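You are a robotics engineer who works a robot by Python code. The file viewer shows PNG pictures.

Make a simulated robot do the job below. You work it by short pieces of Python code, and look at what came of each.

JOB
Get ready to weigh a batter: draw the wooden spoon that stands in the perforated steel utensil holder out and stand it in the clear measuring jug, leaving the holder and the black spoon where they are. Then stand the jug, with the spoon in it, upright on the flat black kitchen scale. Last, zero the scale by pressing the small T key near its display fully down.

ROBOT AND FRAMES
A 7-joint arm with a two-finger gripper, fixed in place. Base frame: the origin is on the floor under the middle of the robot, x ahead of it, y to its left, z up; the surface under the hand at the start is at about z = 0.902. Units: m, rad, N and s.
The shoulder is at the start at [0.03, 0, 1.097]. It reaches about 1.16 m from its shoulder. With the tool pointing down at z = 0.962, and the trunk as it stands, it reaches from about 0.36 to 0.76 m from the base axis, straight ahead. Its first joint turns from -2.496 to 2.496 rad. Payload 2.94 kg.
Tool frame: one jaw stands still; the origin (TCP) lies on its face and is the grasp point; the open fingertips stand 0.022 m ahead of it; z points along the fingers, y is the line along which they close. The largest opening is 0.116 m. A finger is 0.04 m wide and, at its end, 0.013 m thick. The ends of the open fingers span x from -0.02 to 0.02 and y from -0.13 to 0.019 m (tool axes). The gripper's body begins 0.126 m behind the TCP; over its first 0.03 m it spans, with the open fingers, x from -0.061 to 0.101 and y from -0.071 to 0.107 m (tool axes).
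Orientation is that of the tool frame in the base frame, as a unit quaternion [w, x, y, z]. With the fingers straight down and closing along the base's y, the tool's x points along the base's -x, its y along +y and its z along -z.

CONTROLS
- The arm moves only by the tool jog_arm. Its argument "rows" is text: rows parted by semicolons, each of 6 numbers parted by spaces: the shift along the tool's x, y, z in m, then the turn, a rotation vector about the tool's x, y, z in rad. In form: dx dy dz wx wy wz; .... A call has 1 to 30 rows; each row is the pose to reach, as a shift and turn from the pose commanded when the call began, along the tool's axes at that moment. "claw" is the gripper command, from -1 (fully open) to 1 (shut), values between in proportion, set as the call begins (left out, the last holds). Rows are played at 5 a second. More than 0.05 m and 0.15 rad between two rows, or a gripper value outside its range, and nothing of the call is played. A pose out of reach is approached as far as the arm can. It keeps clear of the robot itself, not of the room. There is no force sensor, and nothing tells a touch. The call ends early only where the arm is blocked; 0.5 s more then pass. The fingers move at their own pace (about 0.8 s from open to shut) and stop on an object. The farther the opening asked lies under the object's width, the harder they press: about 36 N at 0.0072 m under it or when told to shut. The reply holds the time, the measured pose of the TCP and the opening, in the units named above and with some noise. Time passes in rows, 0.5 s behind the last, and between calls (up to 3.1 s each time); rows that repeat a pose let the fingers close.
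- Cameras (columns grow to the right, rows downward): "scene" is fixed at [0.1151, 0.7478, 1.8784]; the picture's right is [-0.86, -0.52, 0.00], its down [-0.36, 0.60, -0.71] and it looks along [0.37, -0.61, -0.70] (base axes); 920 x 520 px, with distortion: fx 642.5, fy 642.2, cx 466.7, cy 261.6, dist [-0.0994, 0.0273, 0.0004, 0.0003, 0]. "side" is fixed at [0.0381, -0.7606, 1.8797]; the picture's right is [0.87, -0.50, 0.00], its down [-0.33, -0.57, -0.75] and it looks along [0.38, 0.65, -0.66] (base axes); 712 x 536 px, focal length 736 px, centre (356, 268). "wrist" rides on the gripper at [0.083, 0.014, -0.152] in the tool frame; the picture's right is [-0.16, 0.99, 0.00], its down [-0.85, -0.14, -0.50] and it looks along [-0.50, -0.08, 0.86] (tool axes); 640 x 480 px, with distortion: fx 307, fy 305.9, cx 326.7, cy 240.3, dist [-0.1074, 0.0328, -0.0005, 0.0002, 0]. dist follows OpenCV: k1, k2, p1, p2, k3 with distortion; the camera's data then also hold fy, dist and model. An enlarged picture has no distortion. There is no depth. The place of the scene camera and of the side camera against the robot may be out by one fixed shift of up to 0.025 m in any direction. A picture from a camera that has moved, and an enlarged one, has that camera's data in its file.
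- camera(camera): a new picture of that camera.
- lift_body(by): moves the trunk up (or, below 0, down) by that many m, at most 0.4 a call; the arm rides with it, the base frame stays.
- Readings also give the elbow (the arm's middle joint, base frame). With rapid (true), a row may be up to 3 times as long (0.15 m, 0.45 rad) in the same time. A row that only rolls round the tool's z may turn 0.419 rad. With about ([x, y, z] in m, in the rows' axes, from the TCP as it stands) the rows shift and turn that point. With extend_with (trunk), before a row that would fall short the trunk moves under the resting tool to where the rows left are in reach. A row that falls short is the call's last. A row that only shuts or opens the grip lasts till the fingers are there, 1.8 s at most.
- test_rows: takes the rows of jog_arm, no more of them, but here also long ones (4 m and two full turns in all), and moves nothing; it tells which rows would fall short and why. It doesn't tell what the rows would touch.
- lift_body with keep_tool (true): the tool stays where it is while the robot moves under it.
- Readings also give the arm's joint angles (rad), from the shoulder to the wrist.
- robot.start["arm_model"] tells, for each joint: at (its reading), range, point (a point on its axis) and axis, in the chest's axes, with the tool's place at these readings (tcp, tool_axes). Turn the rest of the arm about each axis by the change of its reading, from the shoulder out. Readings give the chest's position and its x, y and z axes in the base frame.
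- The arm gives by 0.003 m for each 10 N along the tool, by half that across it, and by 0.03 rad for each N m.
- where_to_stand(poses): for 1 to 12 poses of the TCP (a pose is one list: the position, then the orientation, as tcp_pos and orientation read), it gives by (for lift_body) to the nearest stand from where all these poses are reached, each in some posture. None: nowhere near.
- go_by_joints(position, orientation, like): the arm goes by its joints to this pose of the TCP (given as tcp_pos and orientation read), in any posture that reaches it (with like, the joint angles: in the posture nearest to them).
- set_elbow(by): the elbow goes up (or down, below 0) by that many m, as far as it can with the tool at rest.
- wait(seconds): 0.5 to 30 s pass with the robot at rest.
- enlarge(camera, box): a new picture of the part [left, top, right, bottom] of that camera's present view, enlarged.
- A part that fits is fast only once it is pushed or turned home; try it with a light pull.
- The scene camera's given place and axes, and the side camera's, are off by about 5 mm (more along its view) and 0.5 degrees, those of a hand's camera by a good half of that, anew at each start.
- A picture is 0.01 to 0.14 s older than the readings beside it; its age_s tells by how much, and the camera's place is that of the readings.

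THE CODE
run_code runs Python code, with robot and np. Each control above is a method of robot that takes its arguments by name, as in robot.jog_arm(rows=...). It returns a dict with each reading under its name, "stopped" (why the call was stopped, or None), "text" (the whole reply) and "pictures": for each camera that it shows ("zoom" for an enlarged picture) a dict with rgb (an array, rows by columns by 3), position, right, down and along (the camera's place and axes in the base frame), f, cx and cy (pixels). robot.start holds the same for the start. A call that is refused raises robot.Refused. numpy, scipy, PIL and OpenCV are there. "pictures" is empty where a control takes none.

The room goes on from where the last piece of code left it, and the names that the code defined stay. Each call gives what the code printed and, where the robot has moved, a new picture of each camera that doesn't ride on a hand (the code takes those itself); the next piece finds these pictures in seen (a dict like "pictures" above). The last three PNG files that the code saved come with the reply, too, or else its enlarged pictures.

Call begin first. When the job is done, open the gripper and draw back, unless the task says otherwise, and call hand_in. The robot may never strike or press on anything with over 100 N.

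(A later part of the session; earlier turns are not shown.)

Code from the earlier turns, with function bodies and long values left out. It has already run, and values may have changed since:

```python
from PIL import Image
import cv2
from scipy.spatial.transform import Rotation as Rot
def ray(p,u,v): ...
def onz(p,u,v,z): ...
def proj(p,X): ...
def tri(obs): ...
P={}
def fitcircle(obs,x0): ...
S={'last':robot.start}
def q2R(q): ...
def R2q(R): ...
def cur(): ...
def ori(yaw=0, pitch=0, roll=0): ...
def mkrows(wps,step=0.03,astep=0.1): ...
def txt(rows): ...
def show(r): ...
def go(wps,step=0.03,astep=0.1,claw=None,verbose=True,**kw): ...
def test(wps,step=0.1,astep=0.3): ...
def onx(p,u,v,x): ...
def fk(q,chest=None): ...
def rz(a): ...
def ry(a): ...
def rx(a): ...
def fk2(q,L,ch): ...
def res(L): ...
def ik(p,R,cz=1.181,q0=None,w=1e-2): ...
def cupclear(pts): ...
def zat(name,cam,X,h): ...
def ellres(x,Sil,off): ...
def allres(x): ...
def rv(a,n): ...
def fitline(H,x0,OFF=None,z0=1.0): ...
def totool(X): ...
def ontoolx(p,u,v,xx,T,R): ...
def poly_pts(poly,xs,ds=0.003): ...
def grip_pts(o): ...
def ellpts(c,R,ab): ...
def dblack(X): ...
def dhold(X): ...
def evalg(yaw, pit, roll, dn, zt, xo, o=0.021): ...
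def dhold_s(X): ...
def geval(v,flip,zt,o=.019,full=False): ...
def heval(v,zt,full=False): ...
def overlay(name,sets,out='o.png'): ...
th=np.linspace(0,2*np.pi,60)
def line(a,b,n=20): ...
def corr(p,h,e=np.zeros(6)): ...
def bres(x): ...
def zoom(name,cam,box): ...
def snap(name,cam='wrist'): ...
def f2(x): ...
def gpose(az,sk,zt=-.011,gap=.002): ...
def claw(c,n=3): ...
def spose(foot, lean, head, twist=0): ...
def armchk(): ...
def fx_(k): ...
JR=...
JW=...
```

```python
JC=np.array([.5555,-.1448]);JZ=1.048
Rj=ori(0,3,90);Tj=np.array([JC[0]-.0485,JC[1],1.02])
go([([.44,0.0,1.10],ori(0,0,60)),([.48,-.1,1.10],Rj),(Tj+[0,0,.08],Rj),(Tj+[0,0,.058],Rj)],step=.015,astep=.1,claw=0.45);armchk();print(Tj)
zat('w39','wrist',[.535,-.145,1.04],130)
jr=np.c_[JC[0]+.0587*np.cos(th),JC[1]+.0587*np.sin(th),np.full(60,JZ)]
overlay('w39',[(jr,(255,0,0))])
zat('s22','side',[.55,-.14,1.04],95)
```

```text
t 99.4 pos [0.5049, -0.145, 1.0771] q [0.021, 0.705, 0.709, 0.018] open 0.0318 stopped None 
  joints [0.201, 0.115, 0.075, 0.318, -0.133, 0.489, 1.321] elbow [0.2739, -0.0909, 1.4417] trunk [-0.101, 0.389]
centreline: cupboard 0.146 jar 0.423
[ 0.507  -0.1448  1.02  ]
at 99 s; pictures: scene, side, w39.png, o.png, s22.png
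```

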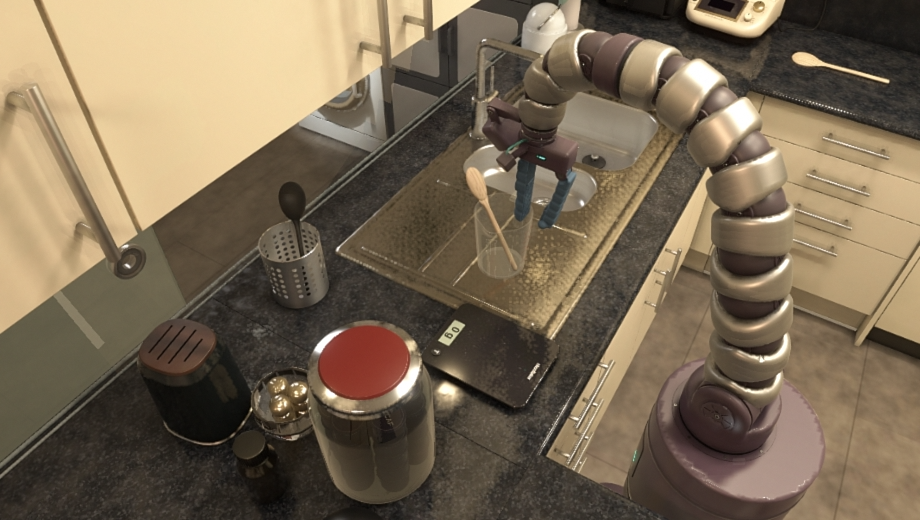

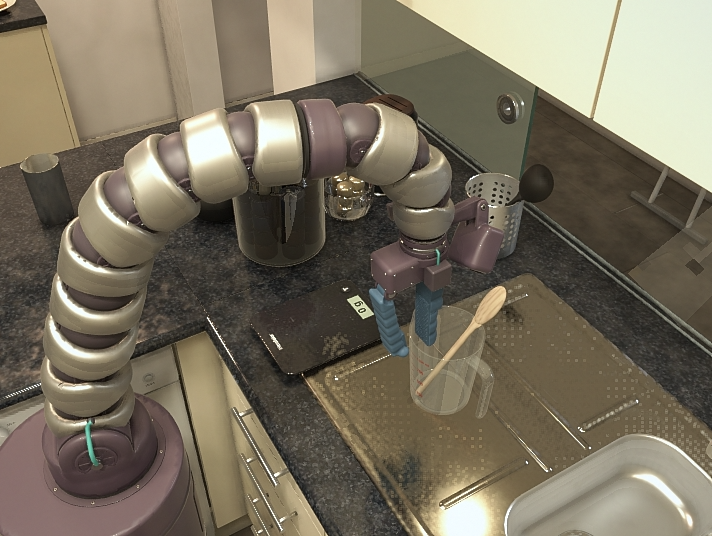

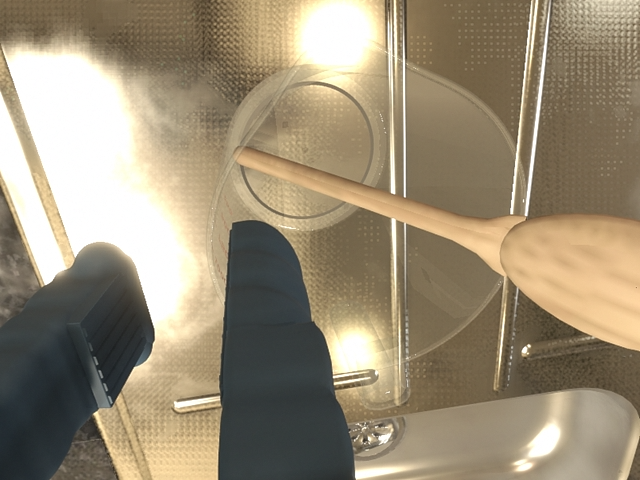

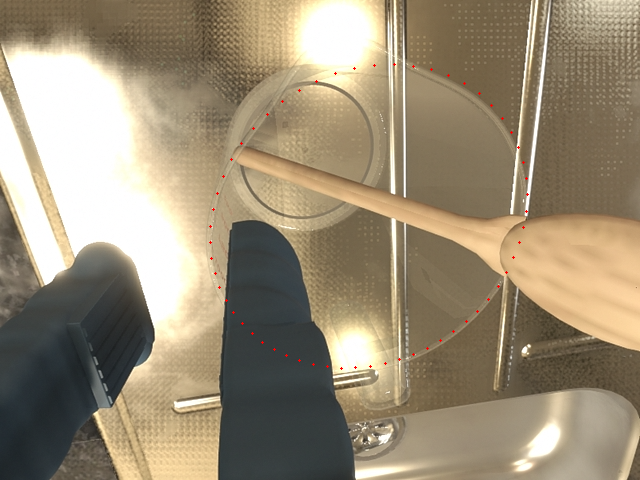

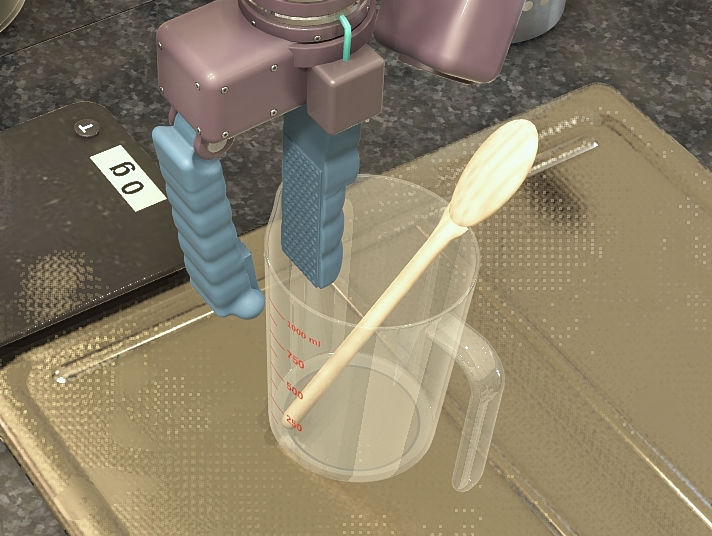

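```python
T,R=cur()
for yy in (-.13,-.145,-.165,-.18):
    o,d=ray(fx_('s22'),492,82);X=o+d*(yy-o[1])/d[1];print(X,R.T@(X-T))
go([(Tj+[0,0,.03],Rj),(Tj+[0,0,.0],Rj)],step=.006)
zat('w40','wrist',[.535,-.145,1.04],130)
zat('s23','side',[.55,-.14,1.04],95);zat('c14','scene',[.56,-.14,1.05],70)
```

```text
[ 0.6441 -0.13    1.1224] [ 0.014   0.1415 -0.0376]
[ 0.6298 -0.145   1.1402] [-0.001   0.1282 -0.0561]
[ 0.6108 -0.165   1.1639] [-0.021   0.1104 -0.0808]
[ 0.5965 -0.18    1.1817] [-0.036   0.0971 -0.0992]
t 102.1 pos [0.5089, -0.1461, 1.0191] q [0.014, 0.708, 0.706, 0.018] open 0.0318 stopped None 
  joints [0.215, 0.127, 0.08, 0.358, -0.138, 0.428, 1.333] elbow [0.2887, -0.098, 1.4189] trunk [-0.101, 0.389]
at 102 s; pictures: scene, side, w40.png, s23.png, c14.png
```

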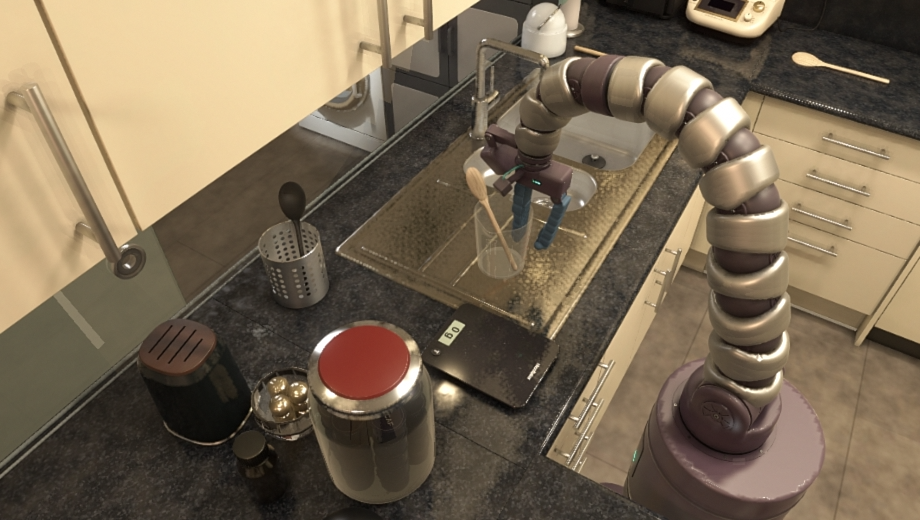

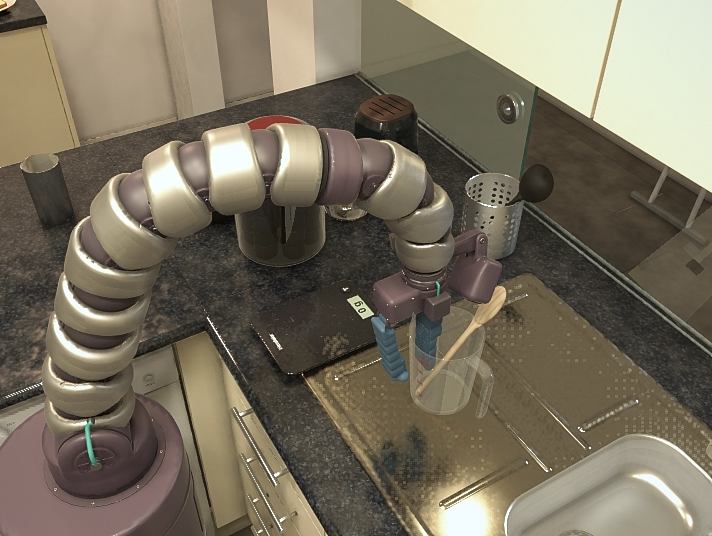

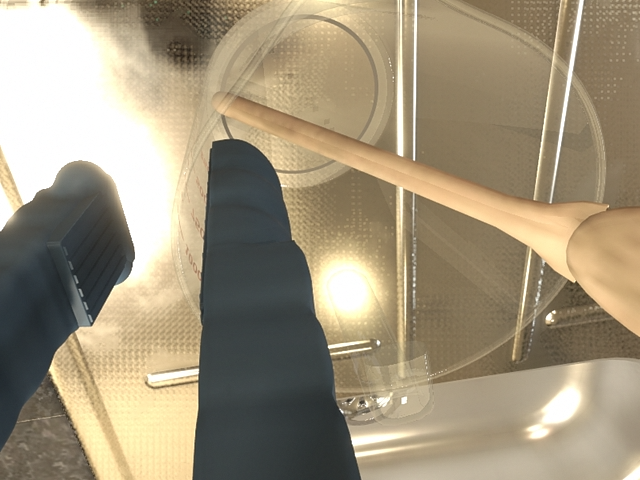

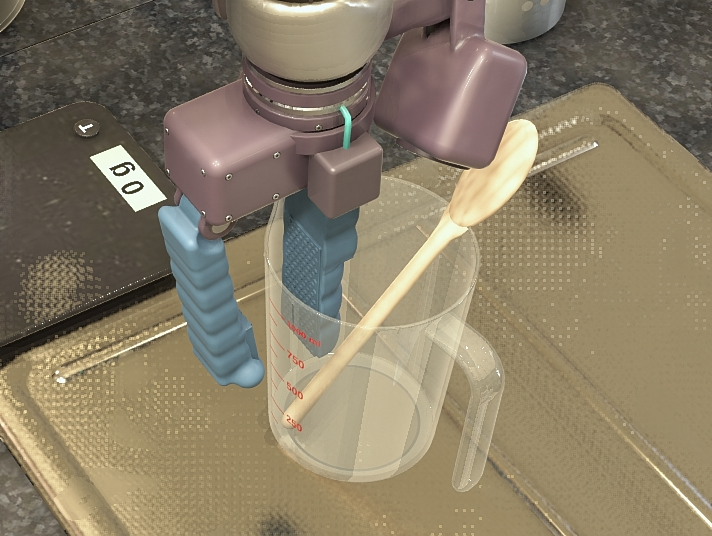

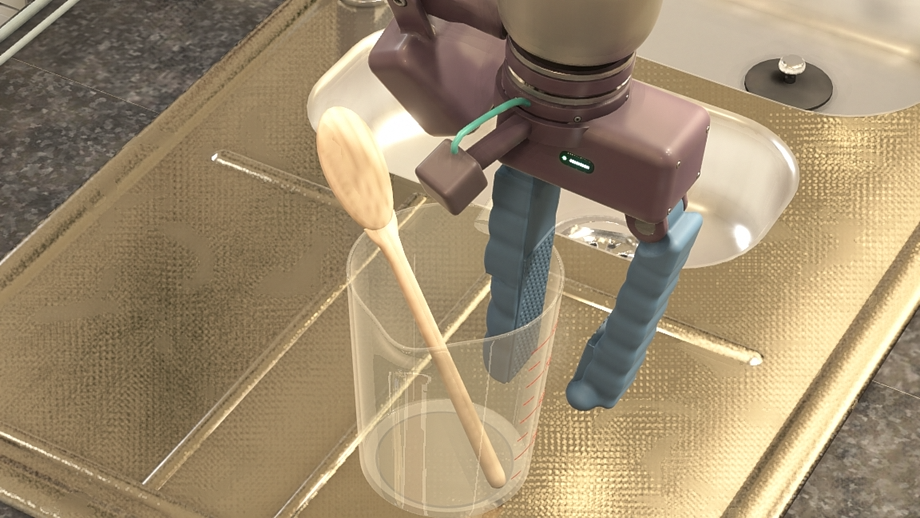

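```python
go([(Tj+[-.002,0,.0],Rj)],step=.002)
claw(0.78);claw(1.0,4)
zat('w41','wrist',[.535,-.145,1.04],130)
zat('s24','side',[.55,-.14,1.04],95);zat('c15','scene',[.56,-.14,1.05],70)
```

```text
t 103.2 pos [0.5049, -0.1447, 1.0196] q [0.019, 0.708, 0.706, 0.015] open 0.0318 stopped None 
  joints [0.216, 0.12, 0.077, 0.365, -0.14, 0.422, 1.339] elbow [0.2843, -0.0956, 1.4211] trunk [-0.101, 0.389]
t 104.1 pos [0.5048, -0.1448, 1.02] q [0.022, 0.707, 0.707, 0.019] open 0.0129 stopped None 
  joints [0.218, 0.119, 0.079, 0.367, -0.141, 0.419, 1.333] elbow [0.2845, -0.0941, 1.4203] trunk [-0.101, 0.389]
t 105.9 pos [0.5053, -0.1446, 1.0198] q [0.023, 0.707, 0.707, 0.02] open 0.0058 stopped None 
  joints [0.218, 0.119, 0.079, 0.368, -0.14, 0.417, 1.335] elbow [0.2837, -0.0933, 1.4233] trunk [-0.101, 0.389]
at 106 s; pictures: scene, side, w41.png, s24.png, c15.png
```

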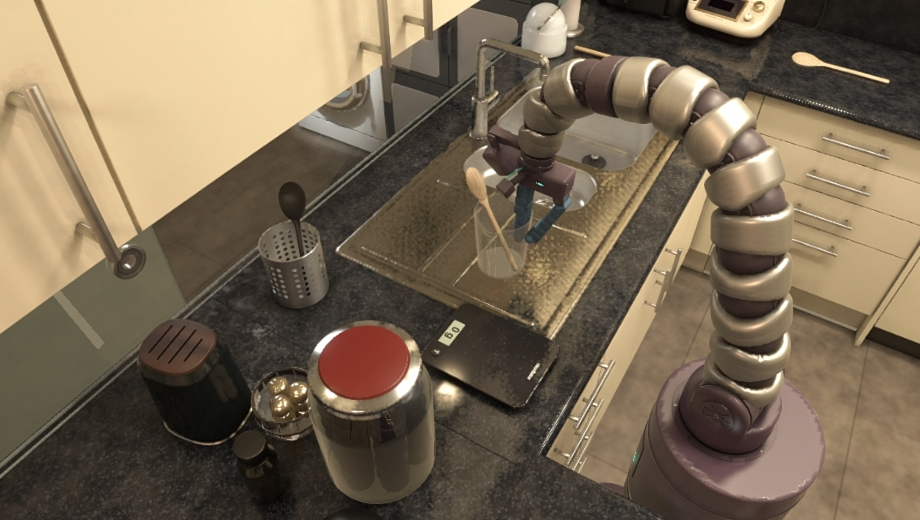

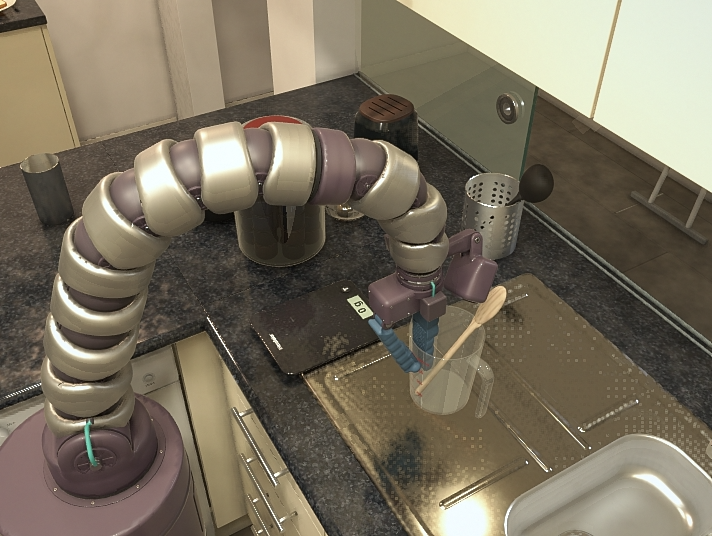

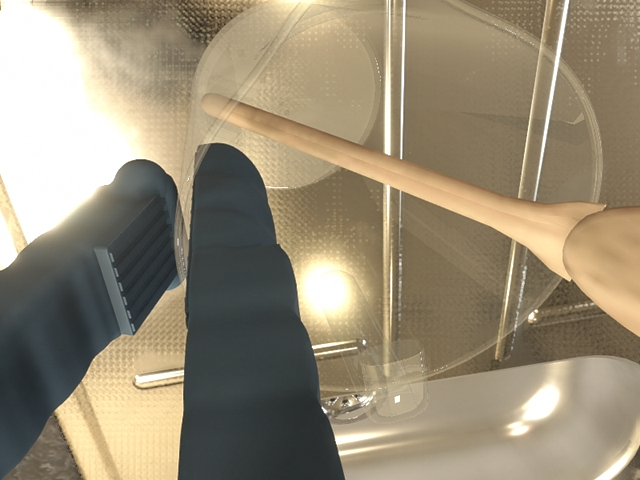

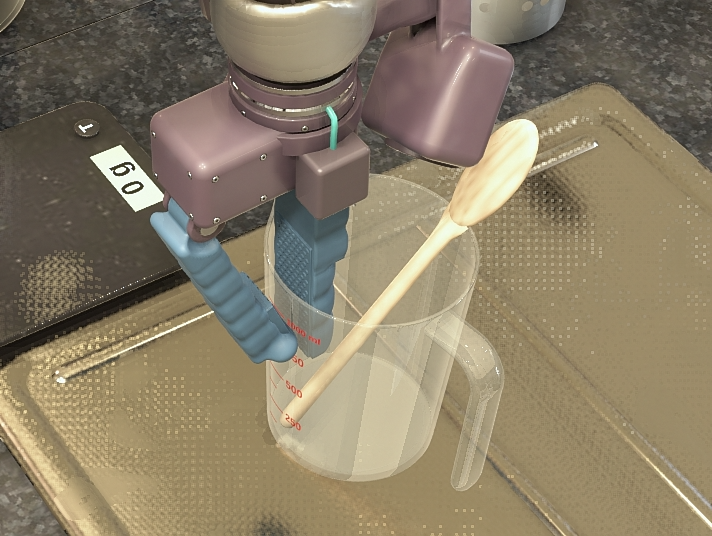

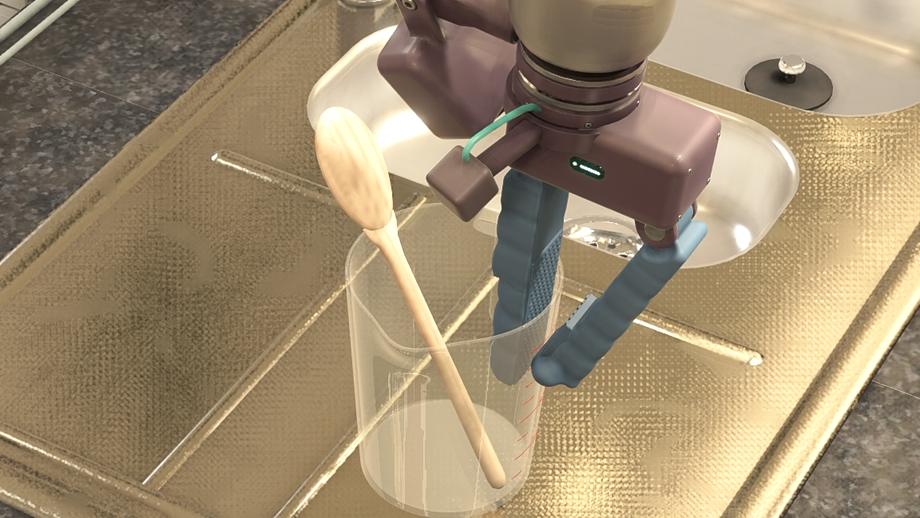

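```python
Tg2,Rg2=cur();Tg2=np.array([.5051,-.1447,1.0198])
go([(Tg2+[0,0,.01],Rj),(Tg2+[0,0,.05],Rj)],step=.004)
zat('w42','wrist',[.535,-.145,1.09],130)
zat('s25','side',[.55,-.14,1.06],105);zat('c16','scene',[.56,-.14,1.07],80)
```

```text
t 109.0 pos [0.5027, -0.1441, 1.0711] q [0.018, 0.707, 0.707, 0.016] open 0.0058 stopped None 
  joints [0.202, 0.115, 0.077, 0.323, -0.134, 0.483, 1.325] elbow [0.274, -0.0907, 1.4396] trunk [-0.101, 0.389]
at 109 s; pictures: scene, side, w42.png, s25.png, c16.png
```

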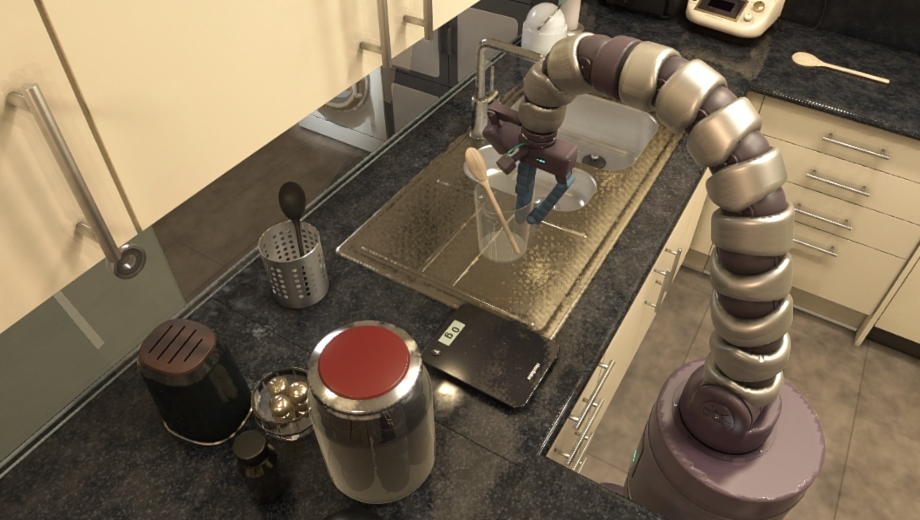

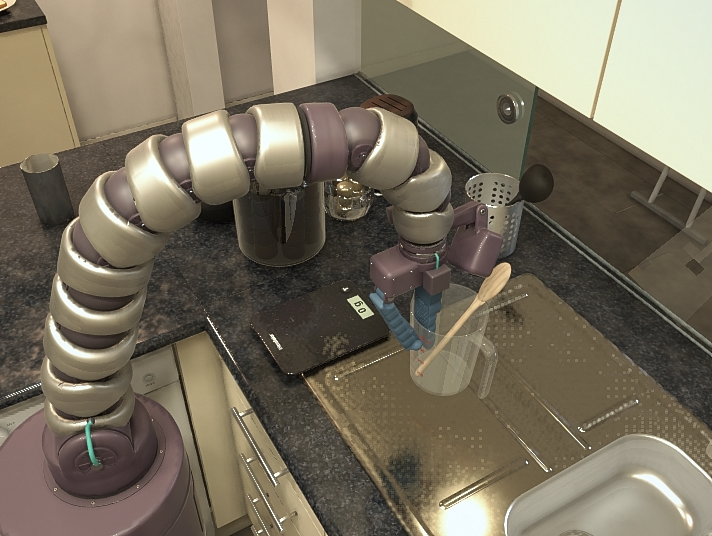

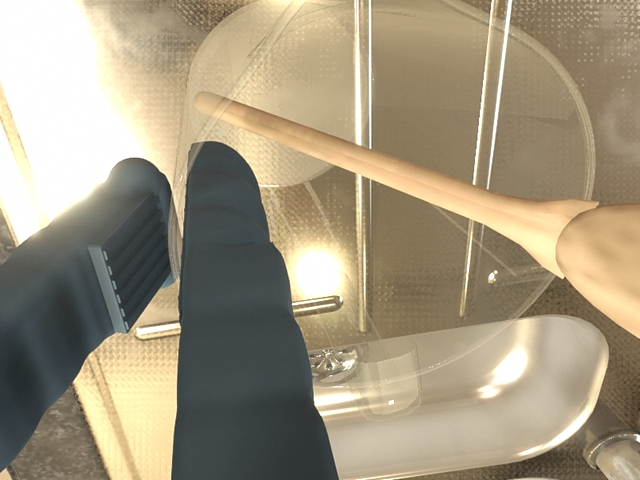

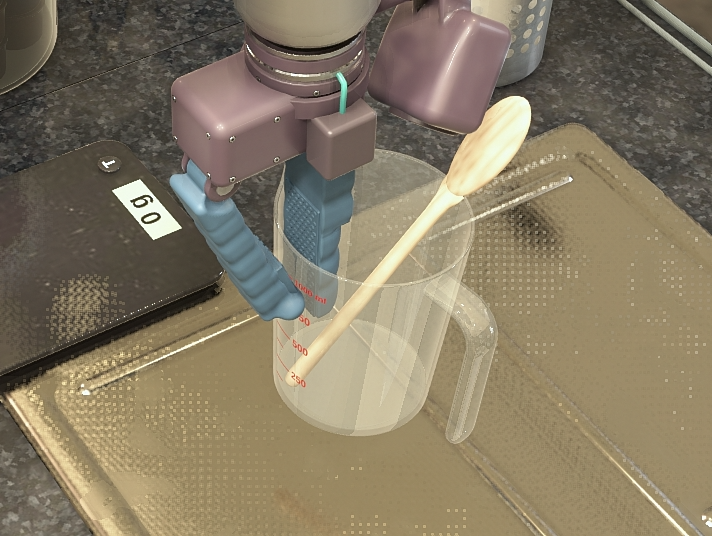

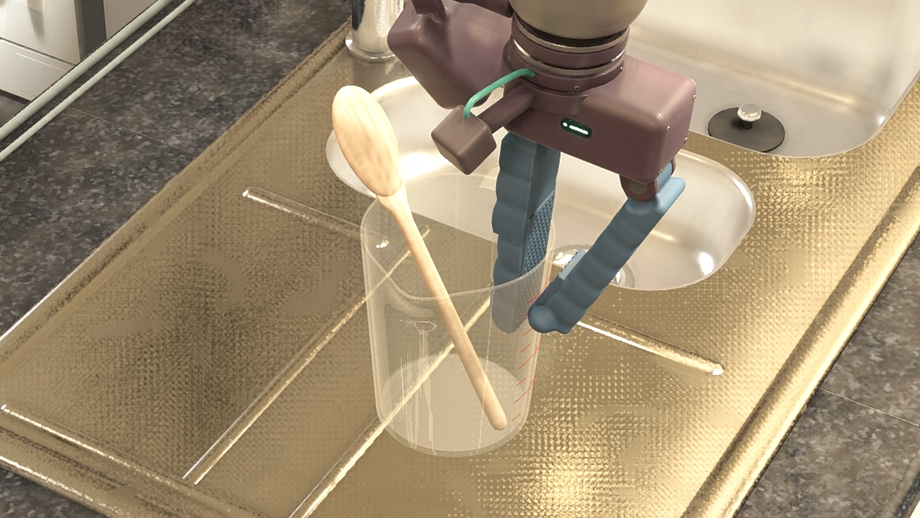

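```python
Rp=ori(-20,3,90);Cs=np.array([.442,.081])
Tp=np.r_[Cs-.0504*np.array([np.cos(np.radians(-20)),np.sin(np.radians(-20))]),1.0373]
W=[(np.r_[Tp[:2],1.072],Rp),(Tp+[0,0,.012],Rp)]
r=test(W+[(Tp,Rp)],step=.012)
if 'every' in r['text']:
    go(W[:1],step=.0095,astep=.05);go(W[1:],step=.004);armchk();print(Tp)
    zat('s26','side',[.46,.08,.98],95);zat('c17','scene',[.46,.08,.98],75);snap('w43')
```

```text
every row is in reach
t 115.8 pos [0.3962, 0.0966, 1.0717] q [0.02, 0.818, 0.574, 0.018] open 0.0058 stopped None 
  joints [-0.129, 0.0, -0.157, 0.443, 0.304, 0.443, 1.988] elbow [0.1663, 0.0893, 1.4582] trunk [-0.101, 0.389]
t 117.3 pos [0.3925, 0.1, 1.0492] q [0.021, 0.818, 0.574, 0.013] open 0.0058 stopped None 
  joints [-0.154, 0.003, -0.162, 0.461, 0.314, 0.419, 1.99] elbow [0.1715, 0.0912, 1.4515] trunk [-0.101, 0.389]
centreline: cupboard 0.252 jar 0.205
[0.3946 0.0982 1.0373]
at 117 s; pictures: scene, side, s26.png, c17.png, w43.png
```

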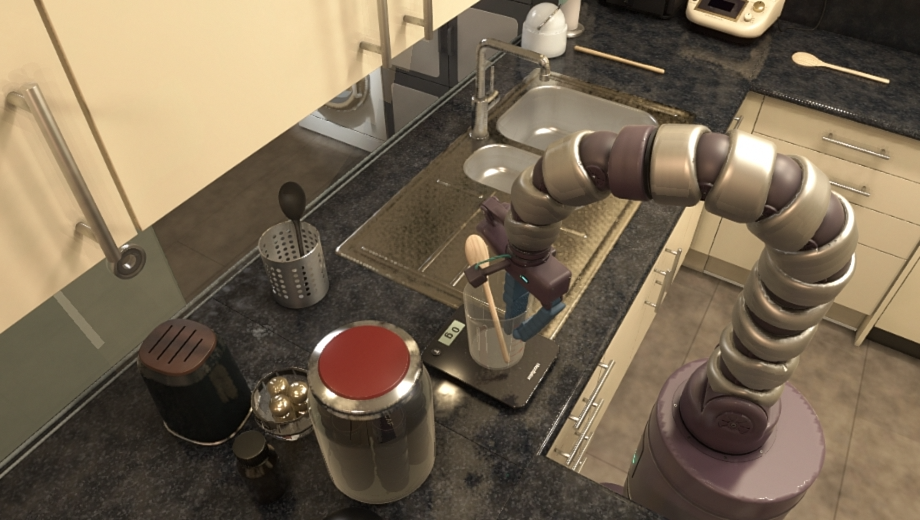

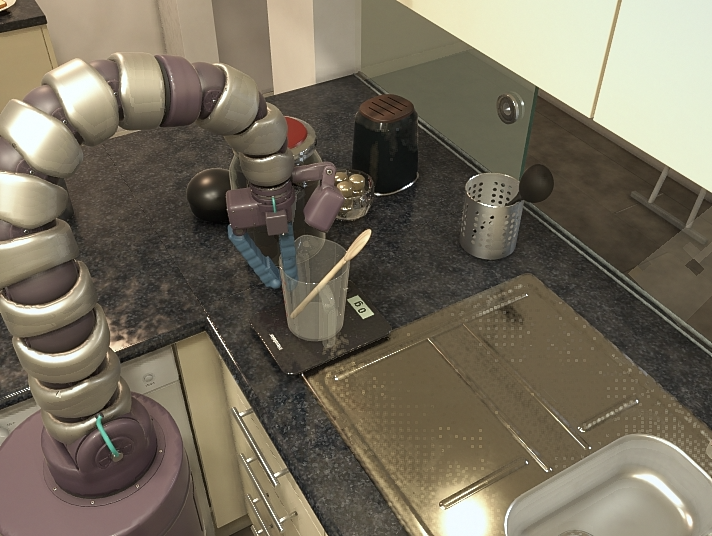

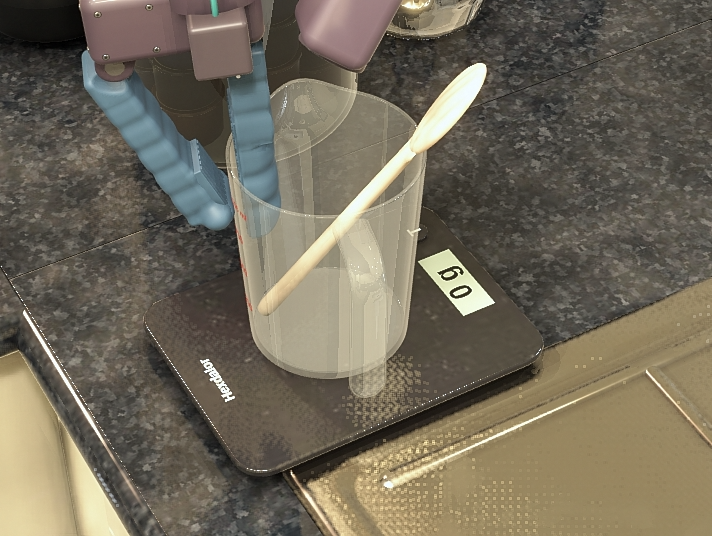

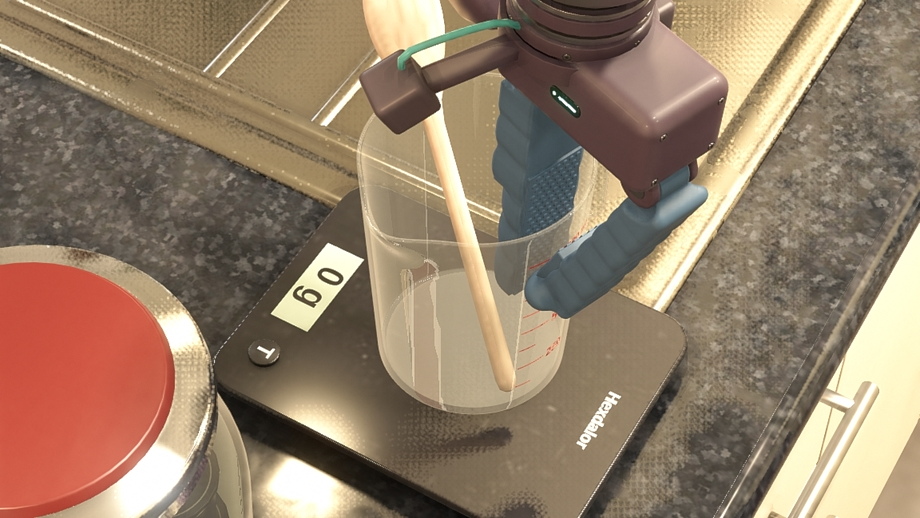

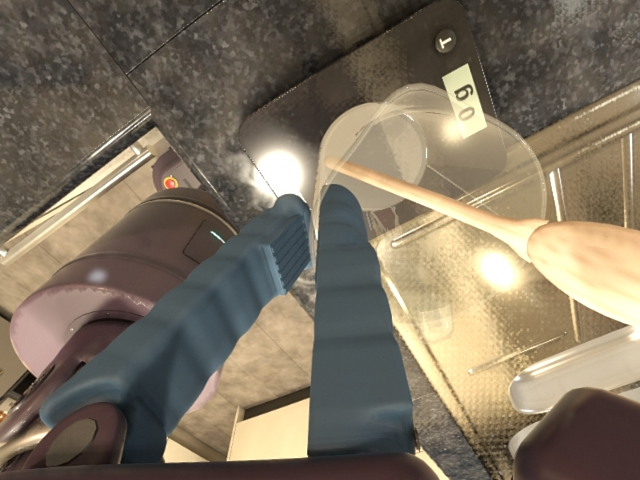

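```python
def rel(d,n=1):
    T,R=cur();v=R.T@np.array(d,float)
    r=robot.jog_arm(rows=txt([np.r_[v*i/n,0,0,0] for i in range(1,n+1)]));S['last']=r;return r
def disp(cam='scene'):
    box=[418,310,478,366] if cam=='scene' else [330,275,390,330]
    a=robot.enlarge(camera=cam,box=box)['pictures']['zoom']['rgb'];return cv2.resize(a,(a.shape[1]*240//a.shape[0],240),interpolation=cv2.INTER_AREA)
def strip(ims,labels,name='o.png',cols=3):
    ims=[cv2.putText(i.copy(),l,(5,20),cv2.FONT_HERSHEY_SIMPLEX,.6,(0,255,0),2) for i,l in zip(ims,labels)]
    while len(ims)%cols:ims.append(np.zeros_like(ims[0]))
    Image.fromarray(np.vstack([np.hstack(ims[i:i+cols]) for i in range(0,len(ims),cols)])).save(name)
ims=[];lb=[]
for d,n in (([.002,-.001,-.008],4),([0,0,-.002],2),([0,0,-.0015],2)):
    r=rel(d,n);ims.append(disp());lb.append(str(r['tcp_pos'][2]));show(r)
strip(ims,lb)
```

```text
t 118.4 pos [0.3959, 0.0996, 1.0421] q [0.022, 0.818, 0.575, 0.014] open 0.0058 stopped None 
  joints [-0.159, 0.005, -0.162, 0.466, 0.316, 0.41, 1.988] elbow [0.1763, 0.0943, 1.4487] trunk [-0.101, 0.389]
t 119.3 pos [0.3952, 0.0983, 1.0414] q [0.022, 0.818, 0.575, 0.014] open 0.0058 stopped None 
  joints [-0.159, 0.007, -0.161, 0.468, 0.316, 0.407, 1.986] elbow [0.1781, 0.0938, 1.4472] trunk [-0.101, 0.389]
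t 119.8 pos [0.3963, 0.0992, 1.0384] q [0.022, 0.818, 0.575, 0.014] open 0.0058 stopped None 
  joints [-0.159, 0.007, -0.161, 0.468, 0.316, 0.407, 1.986] elbow [0.1773, 0.0922, 1.4476] trunk [-0.101, 0.389]
at 120 s; pictures: scene, side, o.png
```

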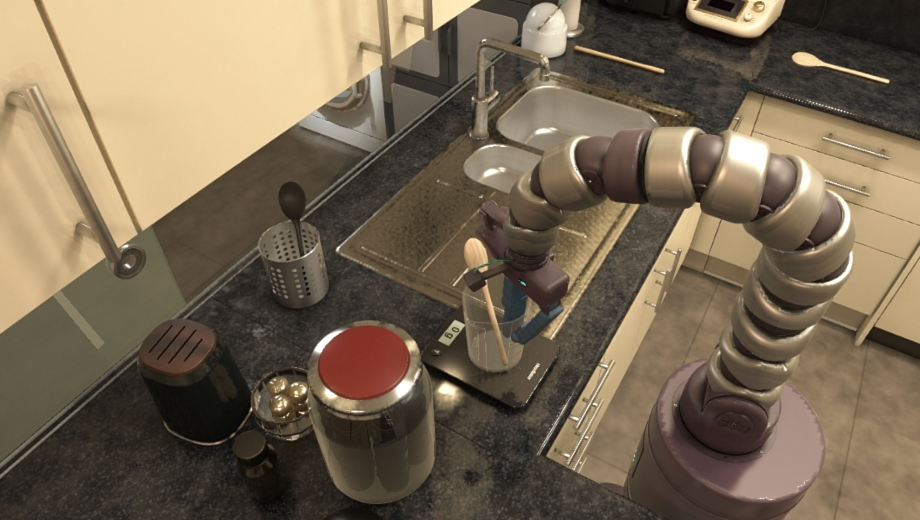

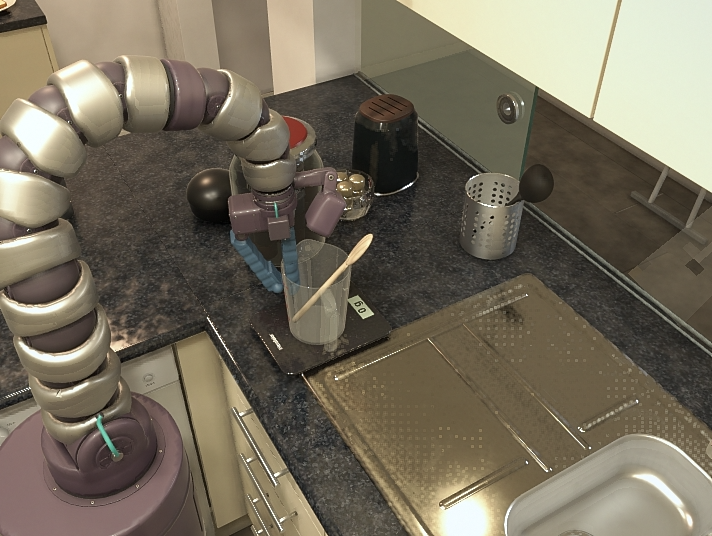

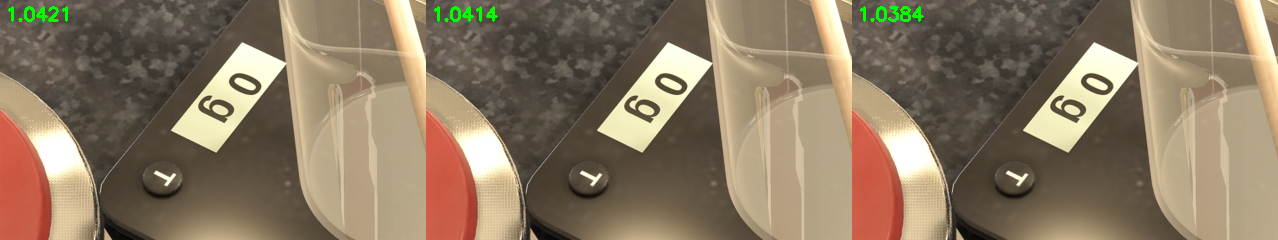

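```python
ims=[];lb=[]
for d,n in (([0,0,-.0015],3),([0,0,-.0015],3)):
    r=rel(d,n);r=robot.wait(seconds=.5);S['last']=r;ims.append(disp());lb.append(str(r['tcp_pos'][2]));show(r)
strip(ims,lb,cols=2);zat('s27','side',[.46,.08,.96],70)
```

```text
t 121.0 pos [0.3956, 0.0992, 1.0387] q [0.023, 0.818, 0.574, 0.015] open 0.0058 stopped None 
  joints [-0.162, 0.007, -0.162, 0.469, 0.316, 0.403, 1.986] elbow [0.1796, 0.0934, 1.448] trunk [-0.101, 0.389]
t 122.3 pos [0.3961, 0.0993, 1.0379] q [0.026, 0.818, 0.574, 0.016] open 0.0058 stopped None 
  joints [-0.166, 0.005, -0.164, 0.471, 0.319, 0.4, 1.988] elbow [0.175, 0.095, 1.4464] trunk [-0.101, 0.389]
at 122 s; pictures: scene, side, o.png, s27.png
```

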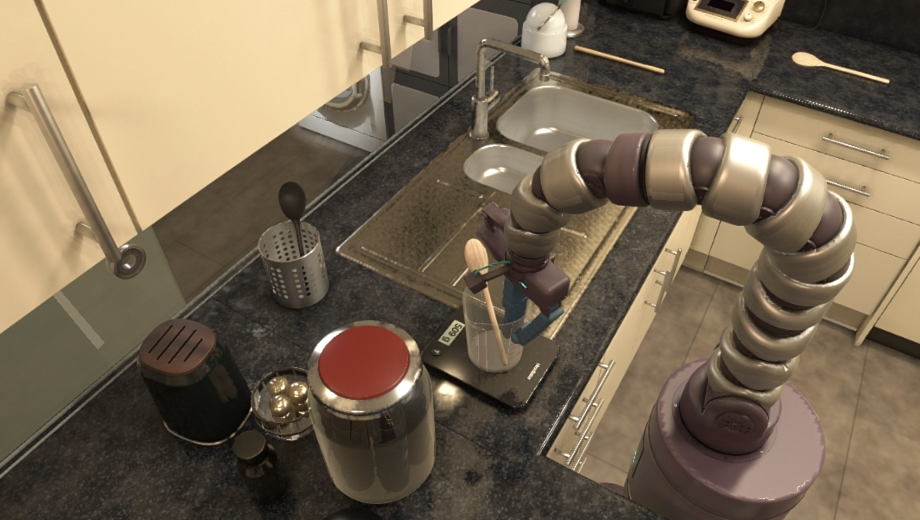

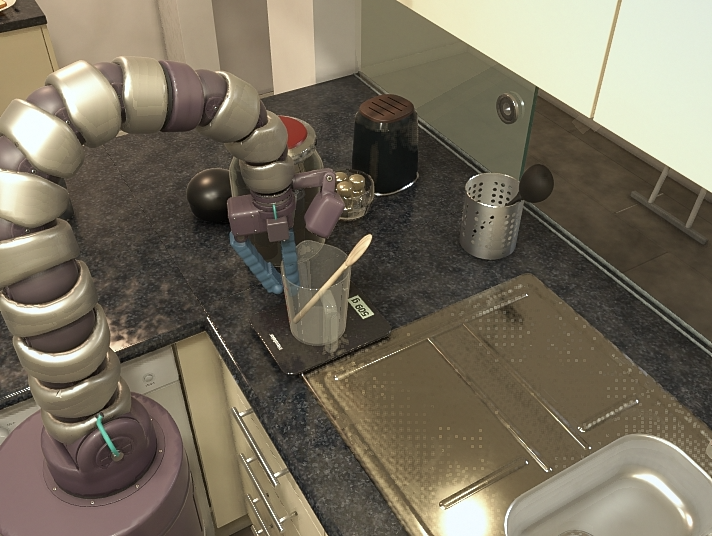

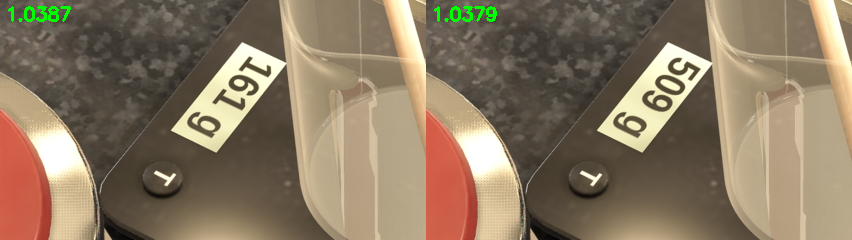

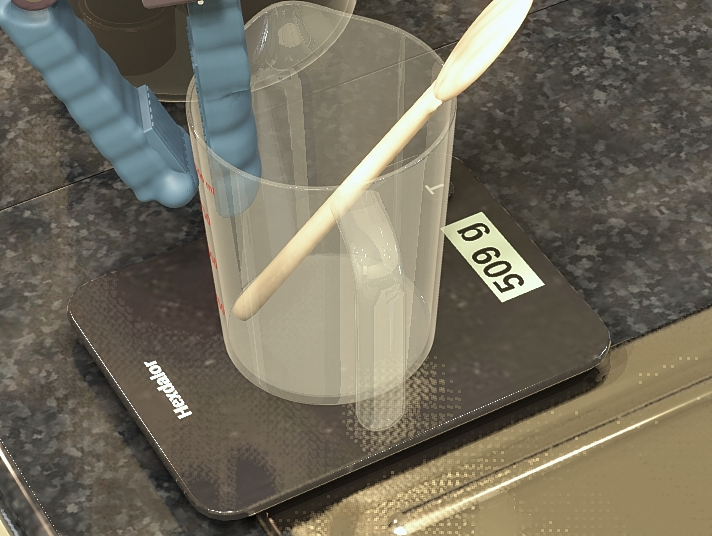

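```python
ims=[];lb=[]
rel([0,0,.0007],2);ims.append(disp());lb.append('eased')
claw(0.45,4);ims.append(disp());lb.append('open')
T,R=cur()
rel(.006*R[:,1],3);ims.append(disp());lb.append('off wall')
r=rel([0,0,.075],10);show(r);r=robot.wait(seconds=1);S['last']=r;ims.append(disp());lb.append('up')
strip(ims,lb,cols=2);zat('s28','side',[.46,.08,1.0],95);snap('w44')
```

```text
t 124.0 pos [0.3972, 0.0973, 1.0355] q [0.02, 0.818, 0.575, 0.011] open 0.032 stopped None 
  joints [-0.159, 0.01, -0.161, 0.468, 0.316, 0.405, 1.986] elbow [0.1813, 0.0915, 1.4467] trunk [-0.101, 0.389]
t 127.4 pos [0.4022, 0.0962, 1.1118] q [0.02, 0.819, 0.573, 0.011] open 0.032 stopped None 
  joints [-0.089, 0.005, -0.155, 0.398, 0.286, 0.499, 2.005] elbow [0.1677, 0.0831, 1.4739] trunk [-0.101, 0.389]
at 128 s; pictures: scene, side, o.png, s28.png, w44.png
```

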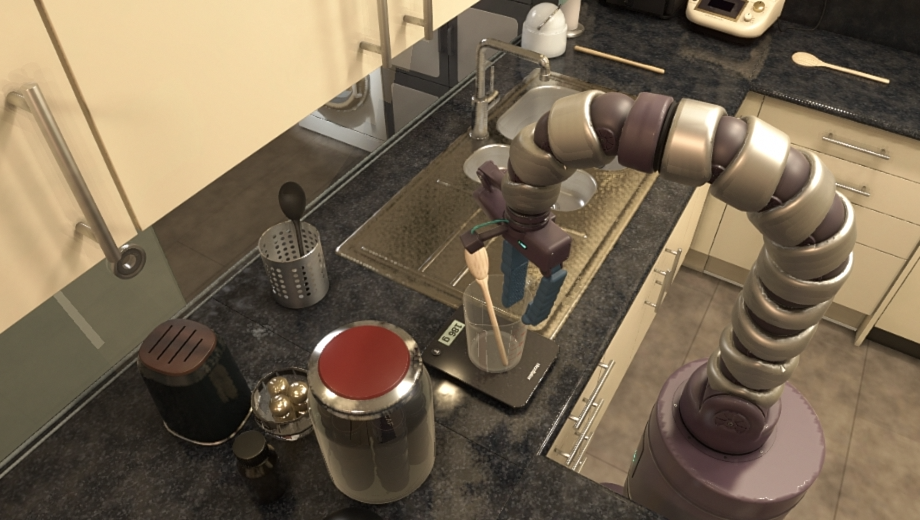

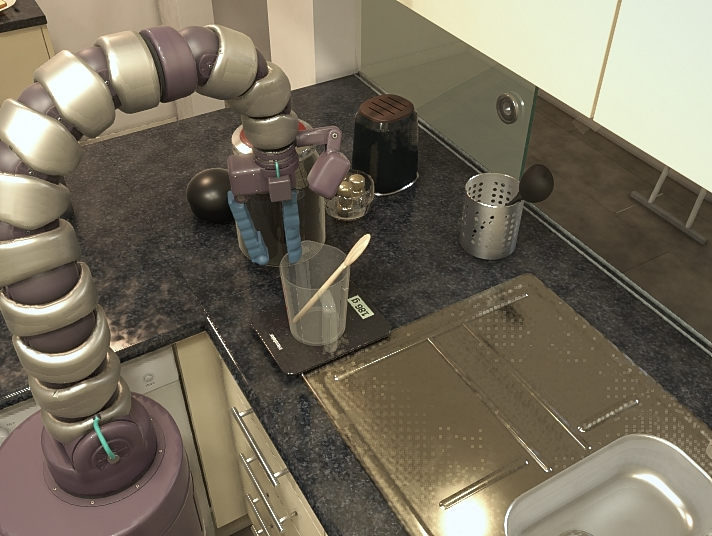

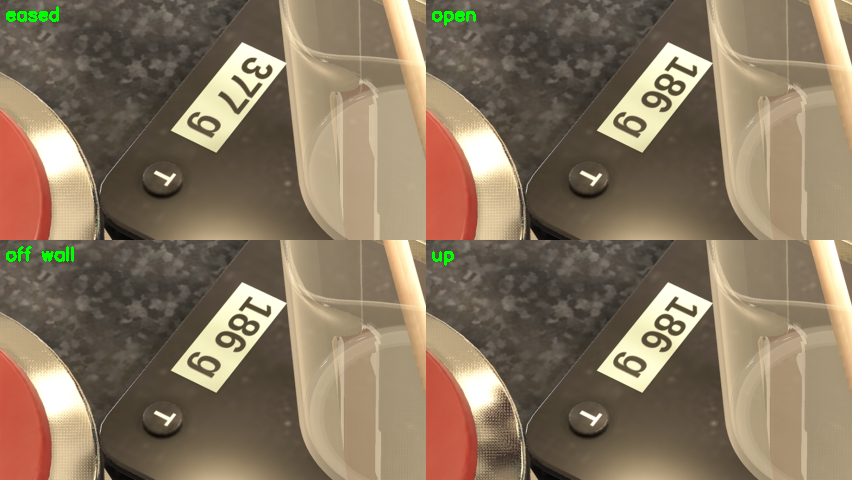

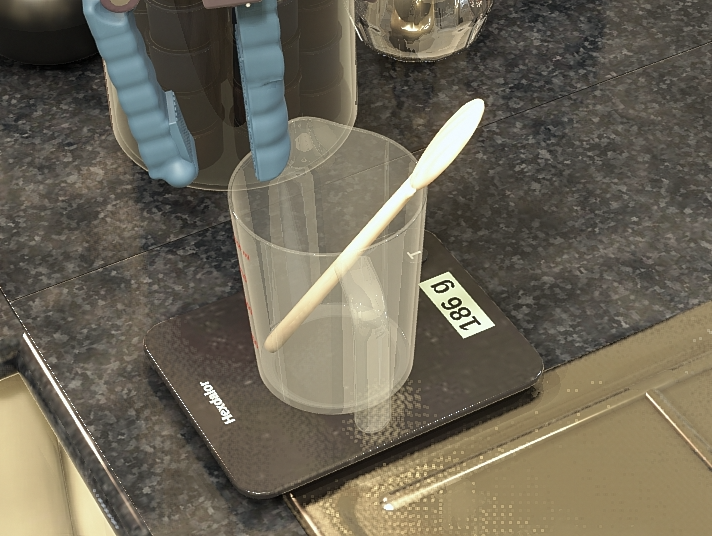

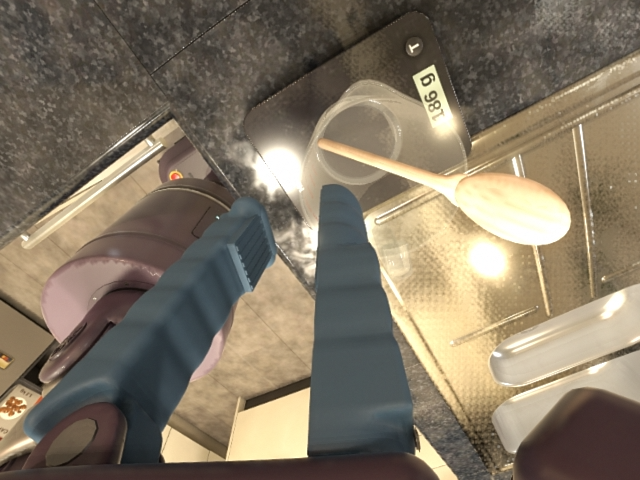

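```python
stip,e=tri([(fx_('s28'),479,100),(P['w44'],569,222)]);sft,e2=tri([(fx_('s28'),270,348),(P['w44'],320,143)]);print(stip,e,sft,e2)
print('floor',fitcircle([(P['w44'],[(325,135),(340,110),(365,102),(388,115),(396,140),(380,172),(350,179),(330,163)])],[.44,.08,.925,.04])[0], onz(P['w44'],360,140,.922))
KEY=np.array([.5355,.1393,.922]);print('key now',onz(P['w44'],414,47,.922))
Cj=np.array([.444,.081])
def box_pts(xr,yr,zr,n=7):
    g=np.array(np.meshgrid(np.linspace(*xr,n),np.linspace(*yr,n),np.linspace(*zr,n))).reshape(3,-1).T;return g
BODY=np.vstack([box_pts((-.03,.03),(-.075,.03),(-.19,-.12)),box_pts((-.045,.04),(.04,.125),(-.2,-.10)),box_pts((-.065,-.03),(-.02,.04),(-.19,-.126)),box_pts((.06,.105),(-.005,.035),(-.18,-.13))])
def djug(X):
    z=np.clip(X[:,2],.92,1.066);v=X[:,:2]-Cj;az=np.degrees(np.arctan2(v[:,1],v[:,0]))
    rad=.05+(z-.92)*.062+.016*np.clip(1-np.abs(az-75)/35,0,1)*np.clip((z-1.02)/.04,0,1)
    return np.hypot(np.maximum(0,np.linalg.norm(v,axis=1)-rad),X[:,2]-z).min()
def dspoon(X):
    a=stip-sft;L=np.linalg.norm(a);a=a/L;s_=np.clip((X-sft)@a,0,L-.015);return (np.linalg.norm(X-sft-s_[:,None]*a,axis=1)-np.where(s_>.16,.021,.006)).min()
def djar(X):return np.hypot(np.maximum(0,np.hypot(X[:,0]-.507,X[:,1]-.36)-.09),np.maximum(0,X[:,2]-1.165)).min()
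def pressR(h,t):
    h,t=np.radians([h,t]);xx=np.array([np.cos(t)*np.cos(h),np.cos(t)*np.sin(h),-np.sin(t)]);zz=np.array([-np.sin(t)*np.cos(h),-np.sin(t)*np.sin(h),-np.cos(t)]);return np.c_[xx,np.cross(zz,xx),zz]
corner=np.array([.0165,.004,.0215])
GPp=np.vstack(grip_pts(.048))
for h in (25,35,45,55):
  for t in (15,22):
    Rk=pressR(h,t);Tk=KEY-Rk@corner;X=np.vstack([GPp,BODY])@Rk.T+Tk
    o=[]
    for dz in (0,.2):
        q,e,pts=ik(Tk+[0,0,dz],Rk,1.08,q0=[-.2,.15,-.1,.35,.2,.55,2.3]);o.append((q.round(2).tolist(),round(e,4),round(cupclear(pts),3)))
    print(h,t,'jug %.3f spoon %.3f jar %.3f'%(djug(X),dspoon(X),djar(X)),o)
```

```text
[0.5251 0.0395 1.1274] [0.0015, 0.0015] [0.4093 0.1031 0.9279] [0.0016, 0.0016]
floor [0.4377 0.1698 1.2639 0.    ] [0.447  0.0835 0.922 ]
key now [0.5356 0.1391 0.922 ]
25 15 jug 0.021 spoon 0.018 jar 0.043 [([-0.14, 0.28, -0.13, 0.28, 0.14, 0.48, 2.98], np.float64(0.0), np.float64(0.153)), ([-0.3, 0.24, -0.0, 0.15, -0.04, 0.68, 2.99], np.float64(0.0049), np.float64(0.032))]
25 22 jug 0.023 spoon 0.034 jar 0.041 [([-0.59, 0.33, 0.21, 0.2, -0.28, 0.57, 3.0], np.float64(0.0001), np.float64(0.156)), ([-0.31, 0.25, -0.0, 0.16, -0.06, 0.68, 3.0], np.float64(0.0345), np.float64(0.036))]
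35 15 jug 0.021 spoon 0.019 jar 0.033 [([-0.15, 0.28, -0.14, 0.28, 0.12, 0.47, 2.83], np.float64(0.0), np.float64(0.156)), ([-0.32, 0.24, -0.0, 0.15, -0.08, 0.68, 2.83], np.float64(0.0021), np.float64(0.035))]
35 22 jug 0.023 spoon 0.038 jar 0.029 [([-0.2, 0.32, -0.11, 0.22, 0.02, 0.55, 2.88], np.float64(0.0), np.float64(0.156)), ([-0.35, 0.25, 0.0, 0.16, -0.12, 0.68, 2.84], np.float64(0.0305), np.float64(0.041))]
45 15 jug 0.020 spoon 0.024 jar 0.029 [([-0.16, 0.27, -0.15, 0.29, 0.1, 0.46, 2.69], np.float64(0.0), np.float64(0.16)), ([-0.21, 0.24, -0.08, 0.15, 0.01, 0.68, 2.66], np.float64(0.0), np.float64(0.04))]
45 22 jug 0.023 spoon 0.043 jar 0.017 [([-0.21, 0.31, -0.13, 0.23, 0.0, 0.54, 2.74], np.float64(0.0), np.float64(0.16)), ([-0.38, 0.25, 0.0, 0.16, -0.18, 0.68, 2.68], np.float64(0.0241), np.float64(0.047))]
55 15 jug 0.011 spoon 0.029 jar 0.030 [([-0.17, 0.26, -0.16, 0.3, 0.08, 0.45, 2.54], np.float64(0.0), np.float64(0.165)), ([-0.21, 0.23, -0.1, 0.17, -0.01, 0.66, 2.5], np.float64(0.0), np.float64(0.048))]
55 22 jug 0.013 spoon 0.049 jar 0.012 [([-0.22, 0.3, -0.15, 0.25, -0.01, 0.52, 2.61], np.float64(0.0), np.float64(0.165)), ([-0.42, 0.25, 0.0, 0.16, -0.23, 0.68, 2.52], np.float64(0.0154), np.float64(0.05))]
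at 128 s; pictures: none, as the robot has not moved
```

```python
r=robot.lift_body(by=.11,keep_tool=True);S['last']=r;show(r)
Rk=pressR(36,20);Tk=KEY-Rk@corner;print(Tk)
W=[([.46,.125,1.115],pressR(55,0)),([.535,.15,1.105],pressR(40,0)),([.545,.15,1.05],pressR(38,8)),(Tk+[.006,.004,.06],pressR(36,18)),(Tk+[0,0,.02],Rk)]
pa,Ra=cur();q=S['last']['joint angles'];cz=S['last']['chest position'][2]
for pb,Rb in W+[(Tk,Rk)]:
    w=Rot.from_matrix(Ra.T@Rb).as_rotvec();m=[]
    for t in np.linspace(0,1,6):
        p_=pa+(np.array(pb)-pa)*t;R_=Ra@Rot.from_rotvec(w*t).as_matrix();X=np.vstack([GPp,BODY])@R_.T+p_
        q,e,pts=ik(p_,R_,cz,q0=q);m.append((djug(X),dspoon(X),djar(X),cupclear(pts),djar(pts)))
    print(np.min(m,0),q,round(e,4));pa,Ra=np.array(pb),Rb
test(W+[(Tk-[0,0,.008],Rk)],step=.02,astep=.1)
```

```text
t 130.6 pos [0.402, 0.0957, 1.1116] q [0.019, 0.819, 0.574, 0.011] open 0.032 stopped None 
  joints [-0.168, 0.023, -0.168, 0.49, 0.346, 0.365, 1.958] elbow [0.1956, 0.0949, 1.5441] trunk [-0.211, 0.279]
[0.5266 0.1377 0.9478]
[0.0235 0.0398 0.0979 0.1516 0.1497] [-0.0951  0.089  -0.1914  0.406   0.3887  0.4182  2.2559] 0.0
[0.0213 0.0369 0.0474 0.0894 0.1219] [-0.0288  0.1672 -0.2095  0.3106  0.3724  0.4576  2.6065] 0.0
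[0.0303 0.0483 0.0356 0.0843 0.1219] [-0.0236  0.2345 -0.2259  0.2641  0.292   0.4903  2.7335] 0.0
[0.027  0.0368 0.0292 0.0906 0.1129] [-0.0362  0.2944 -0.2245  0.2214  0.1942  0.5441  2.8444] 0.0
[0.0217 0.0326 0.0283 0.1043 0.1065] [-0.0308  0.3144 -0.2371  0.2295  0.1864  0.5245  2.8586] 0.0
[0.0217 0.0325 0.0283 0.1362 0.1065] [-0.0265  0.3234 -0.2435  0.2342  0.1875  0.5093  2.864 ] 0.0
every row is in reach
at 131 s; pictures: scene, side
```

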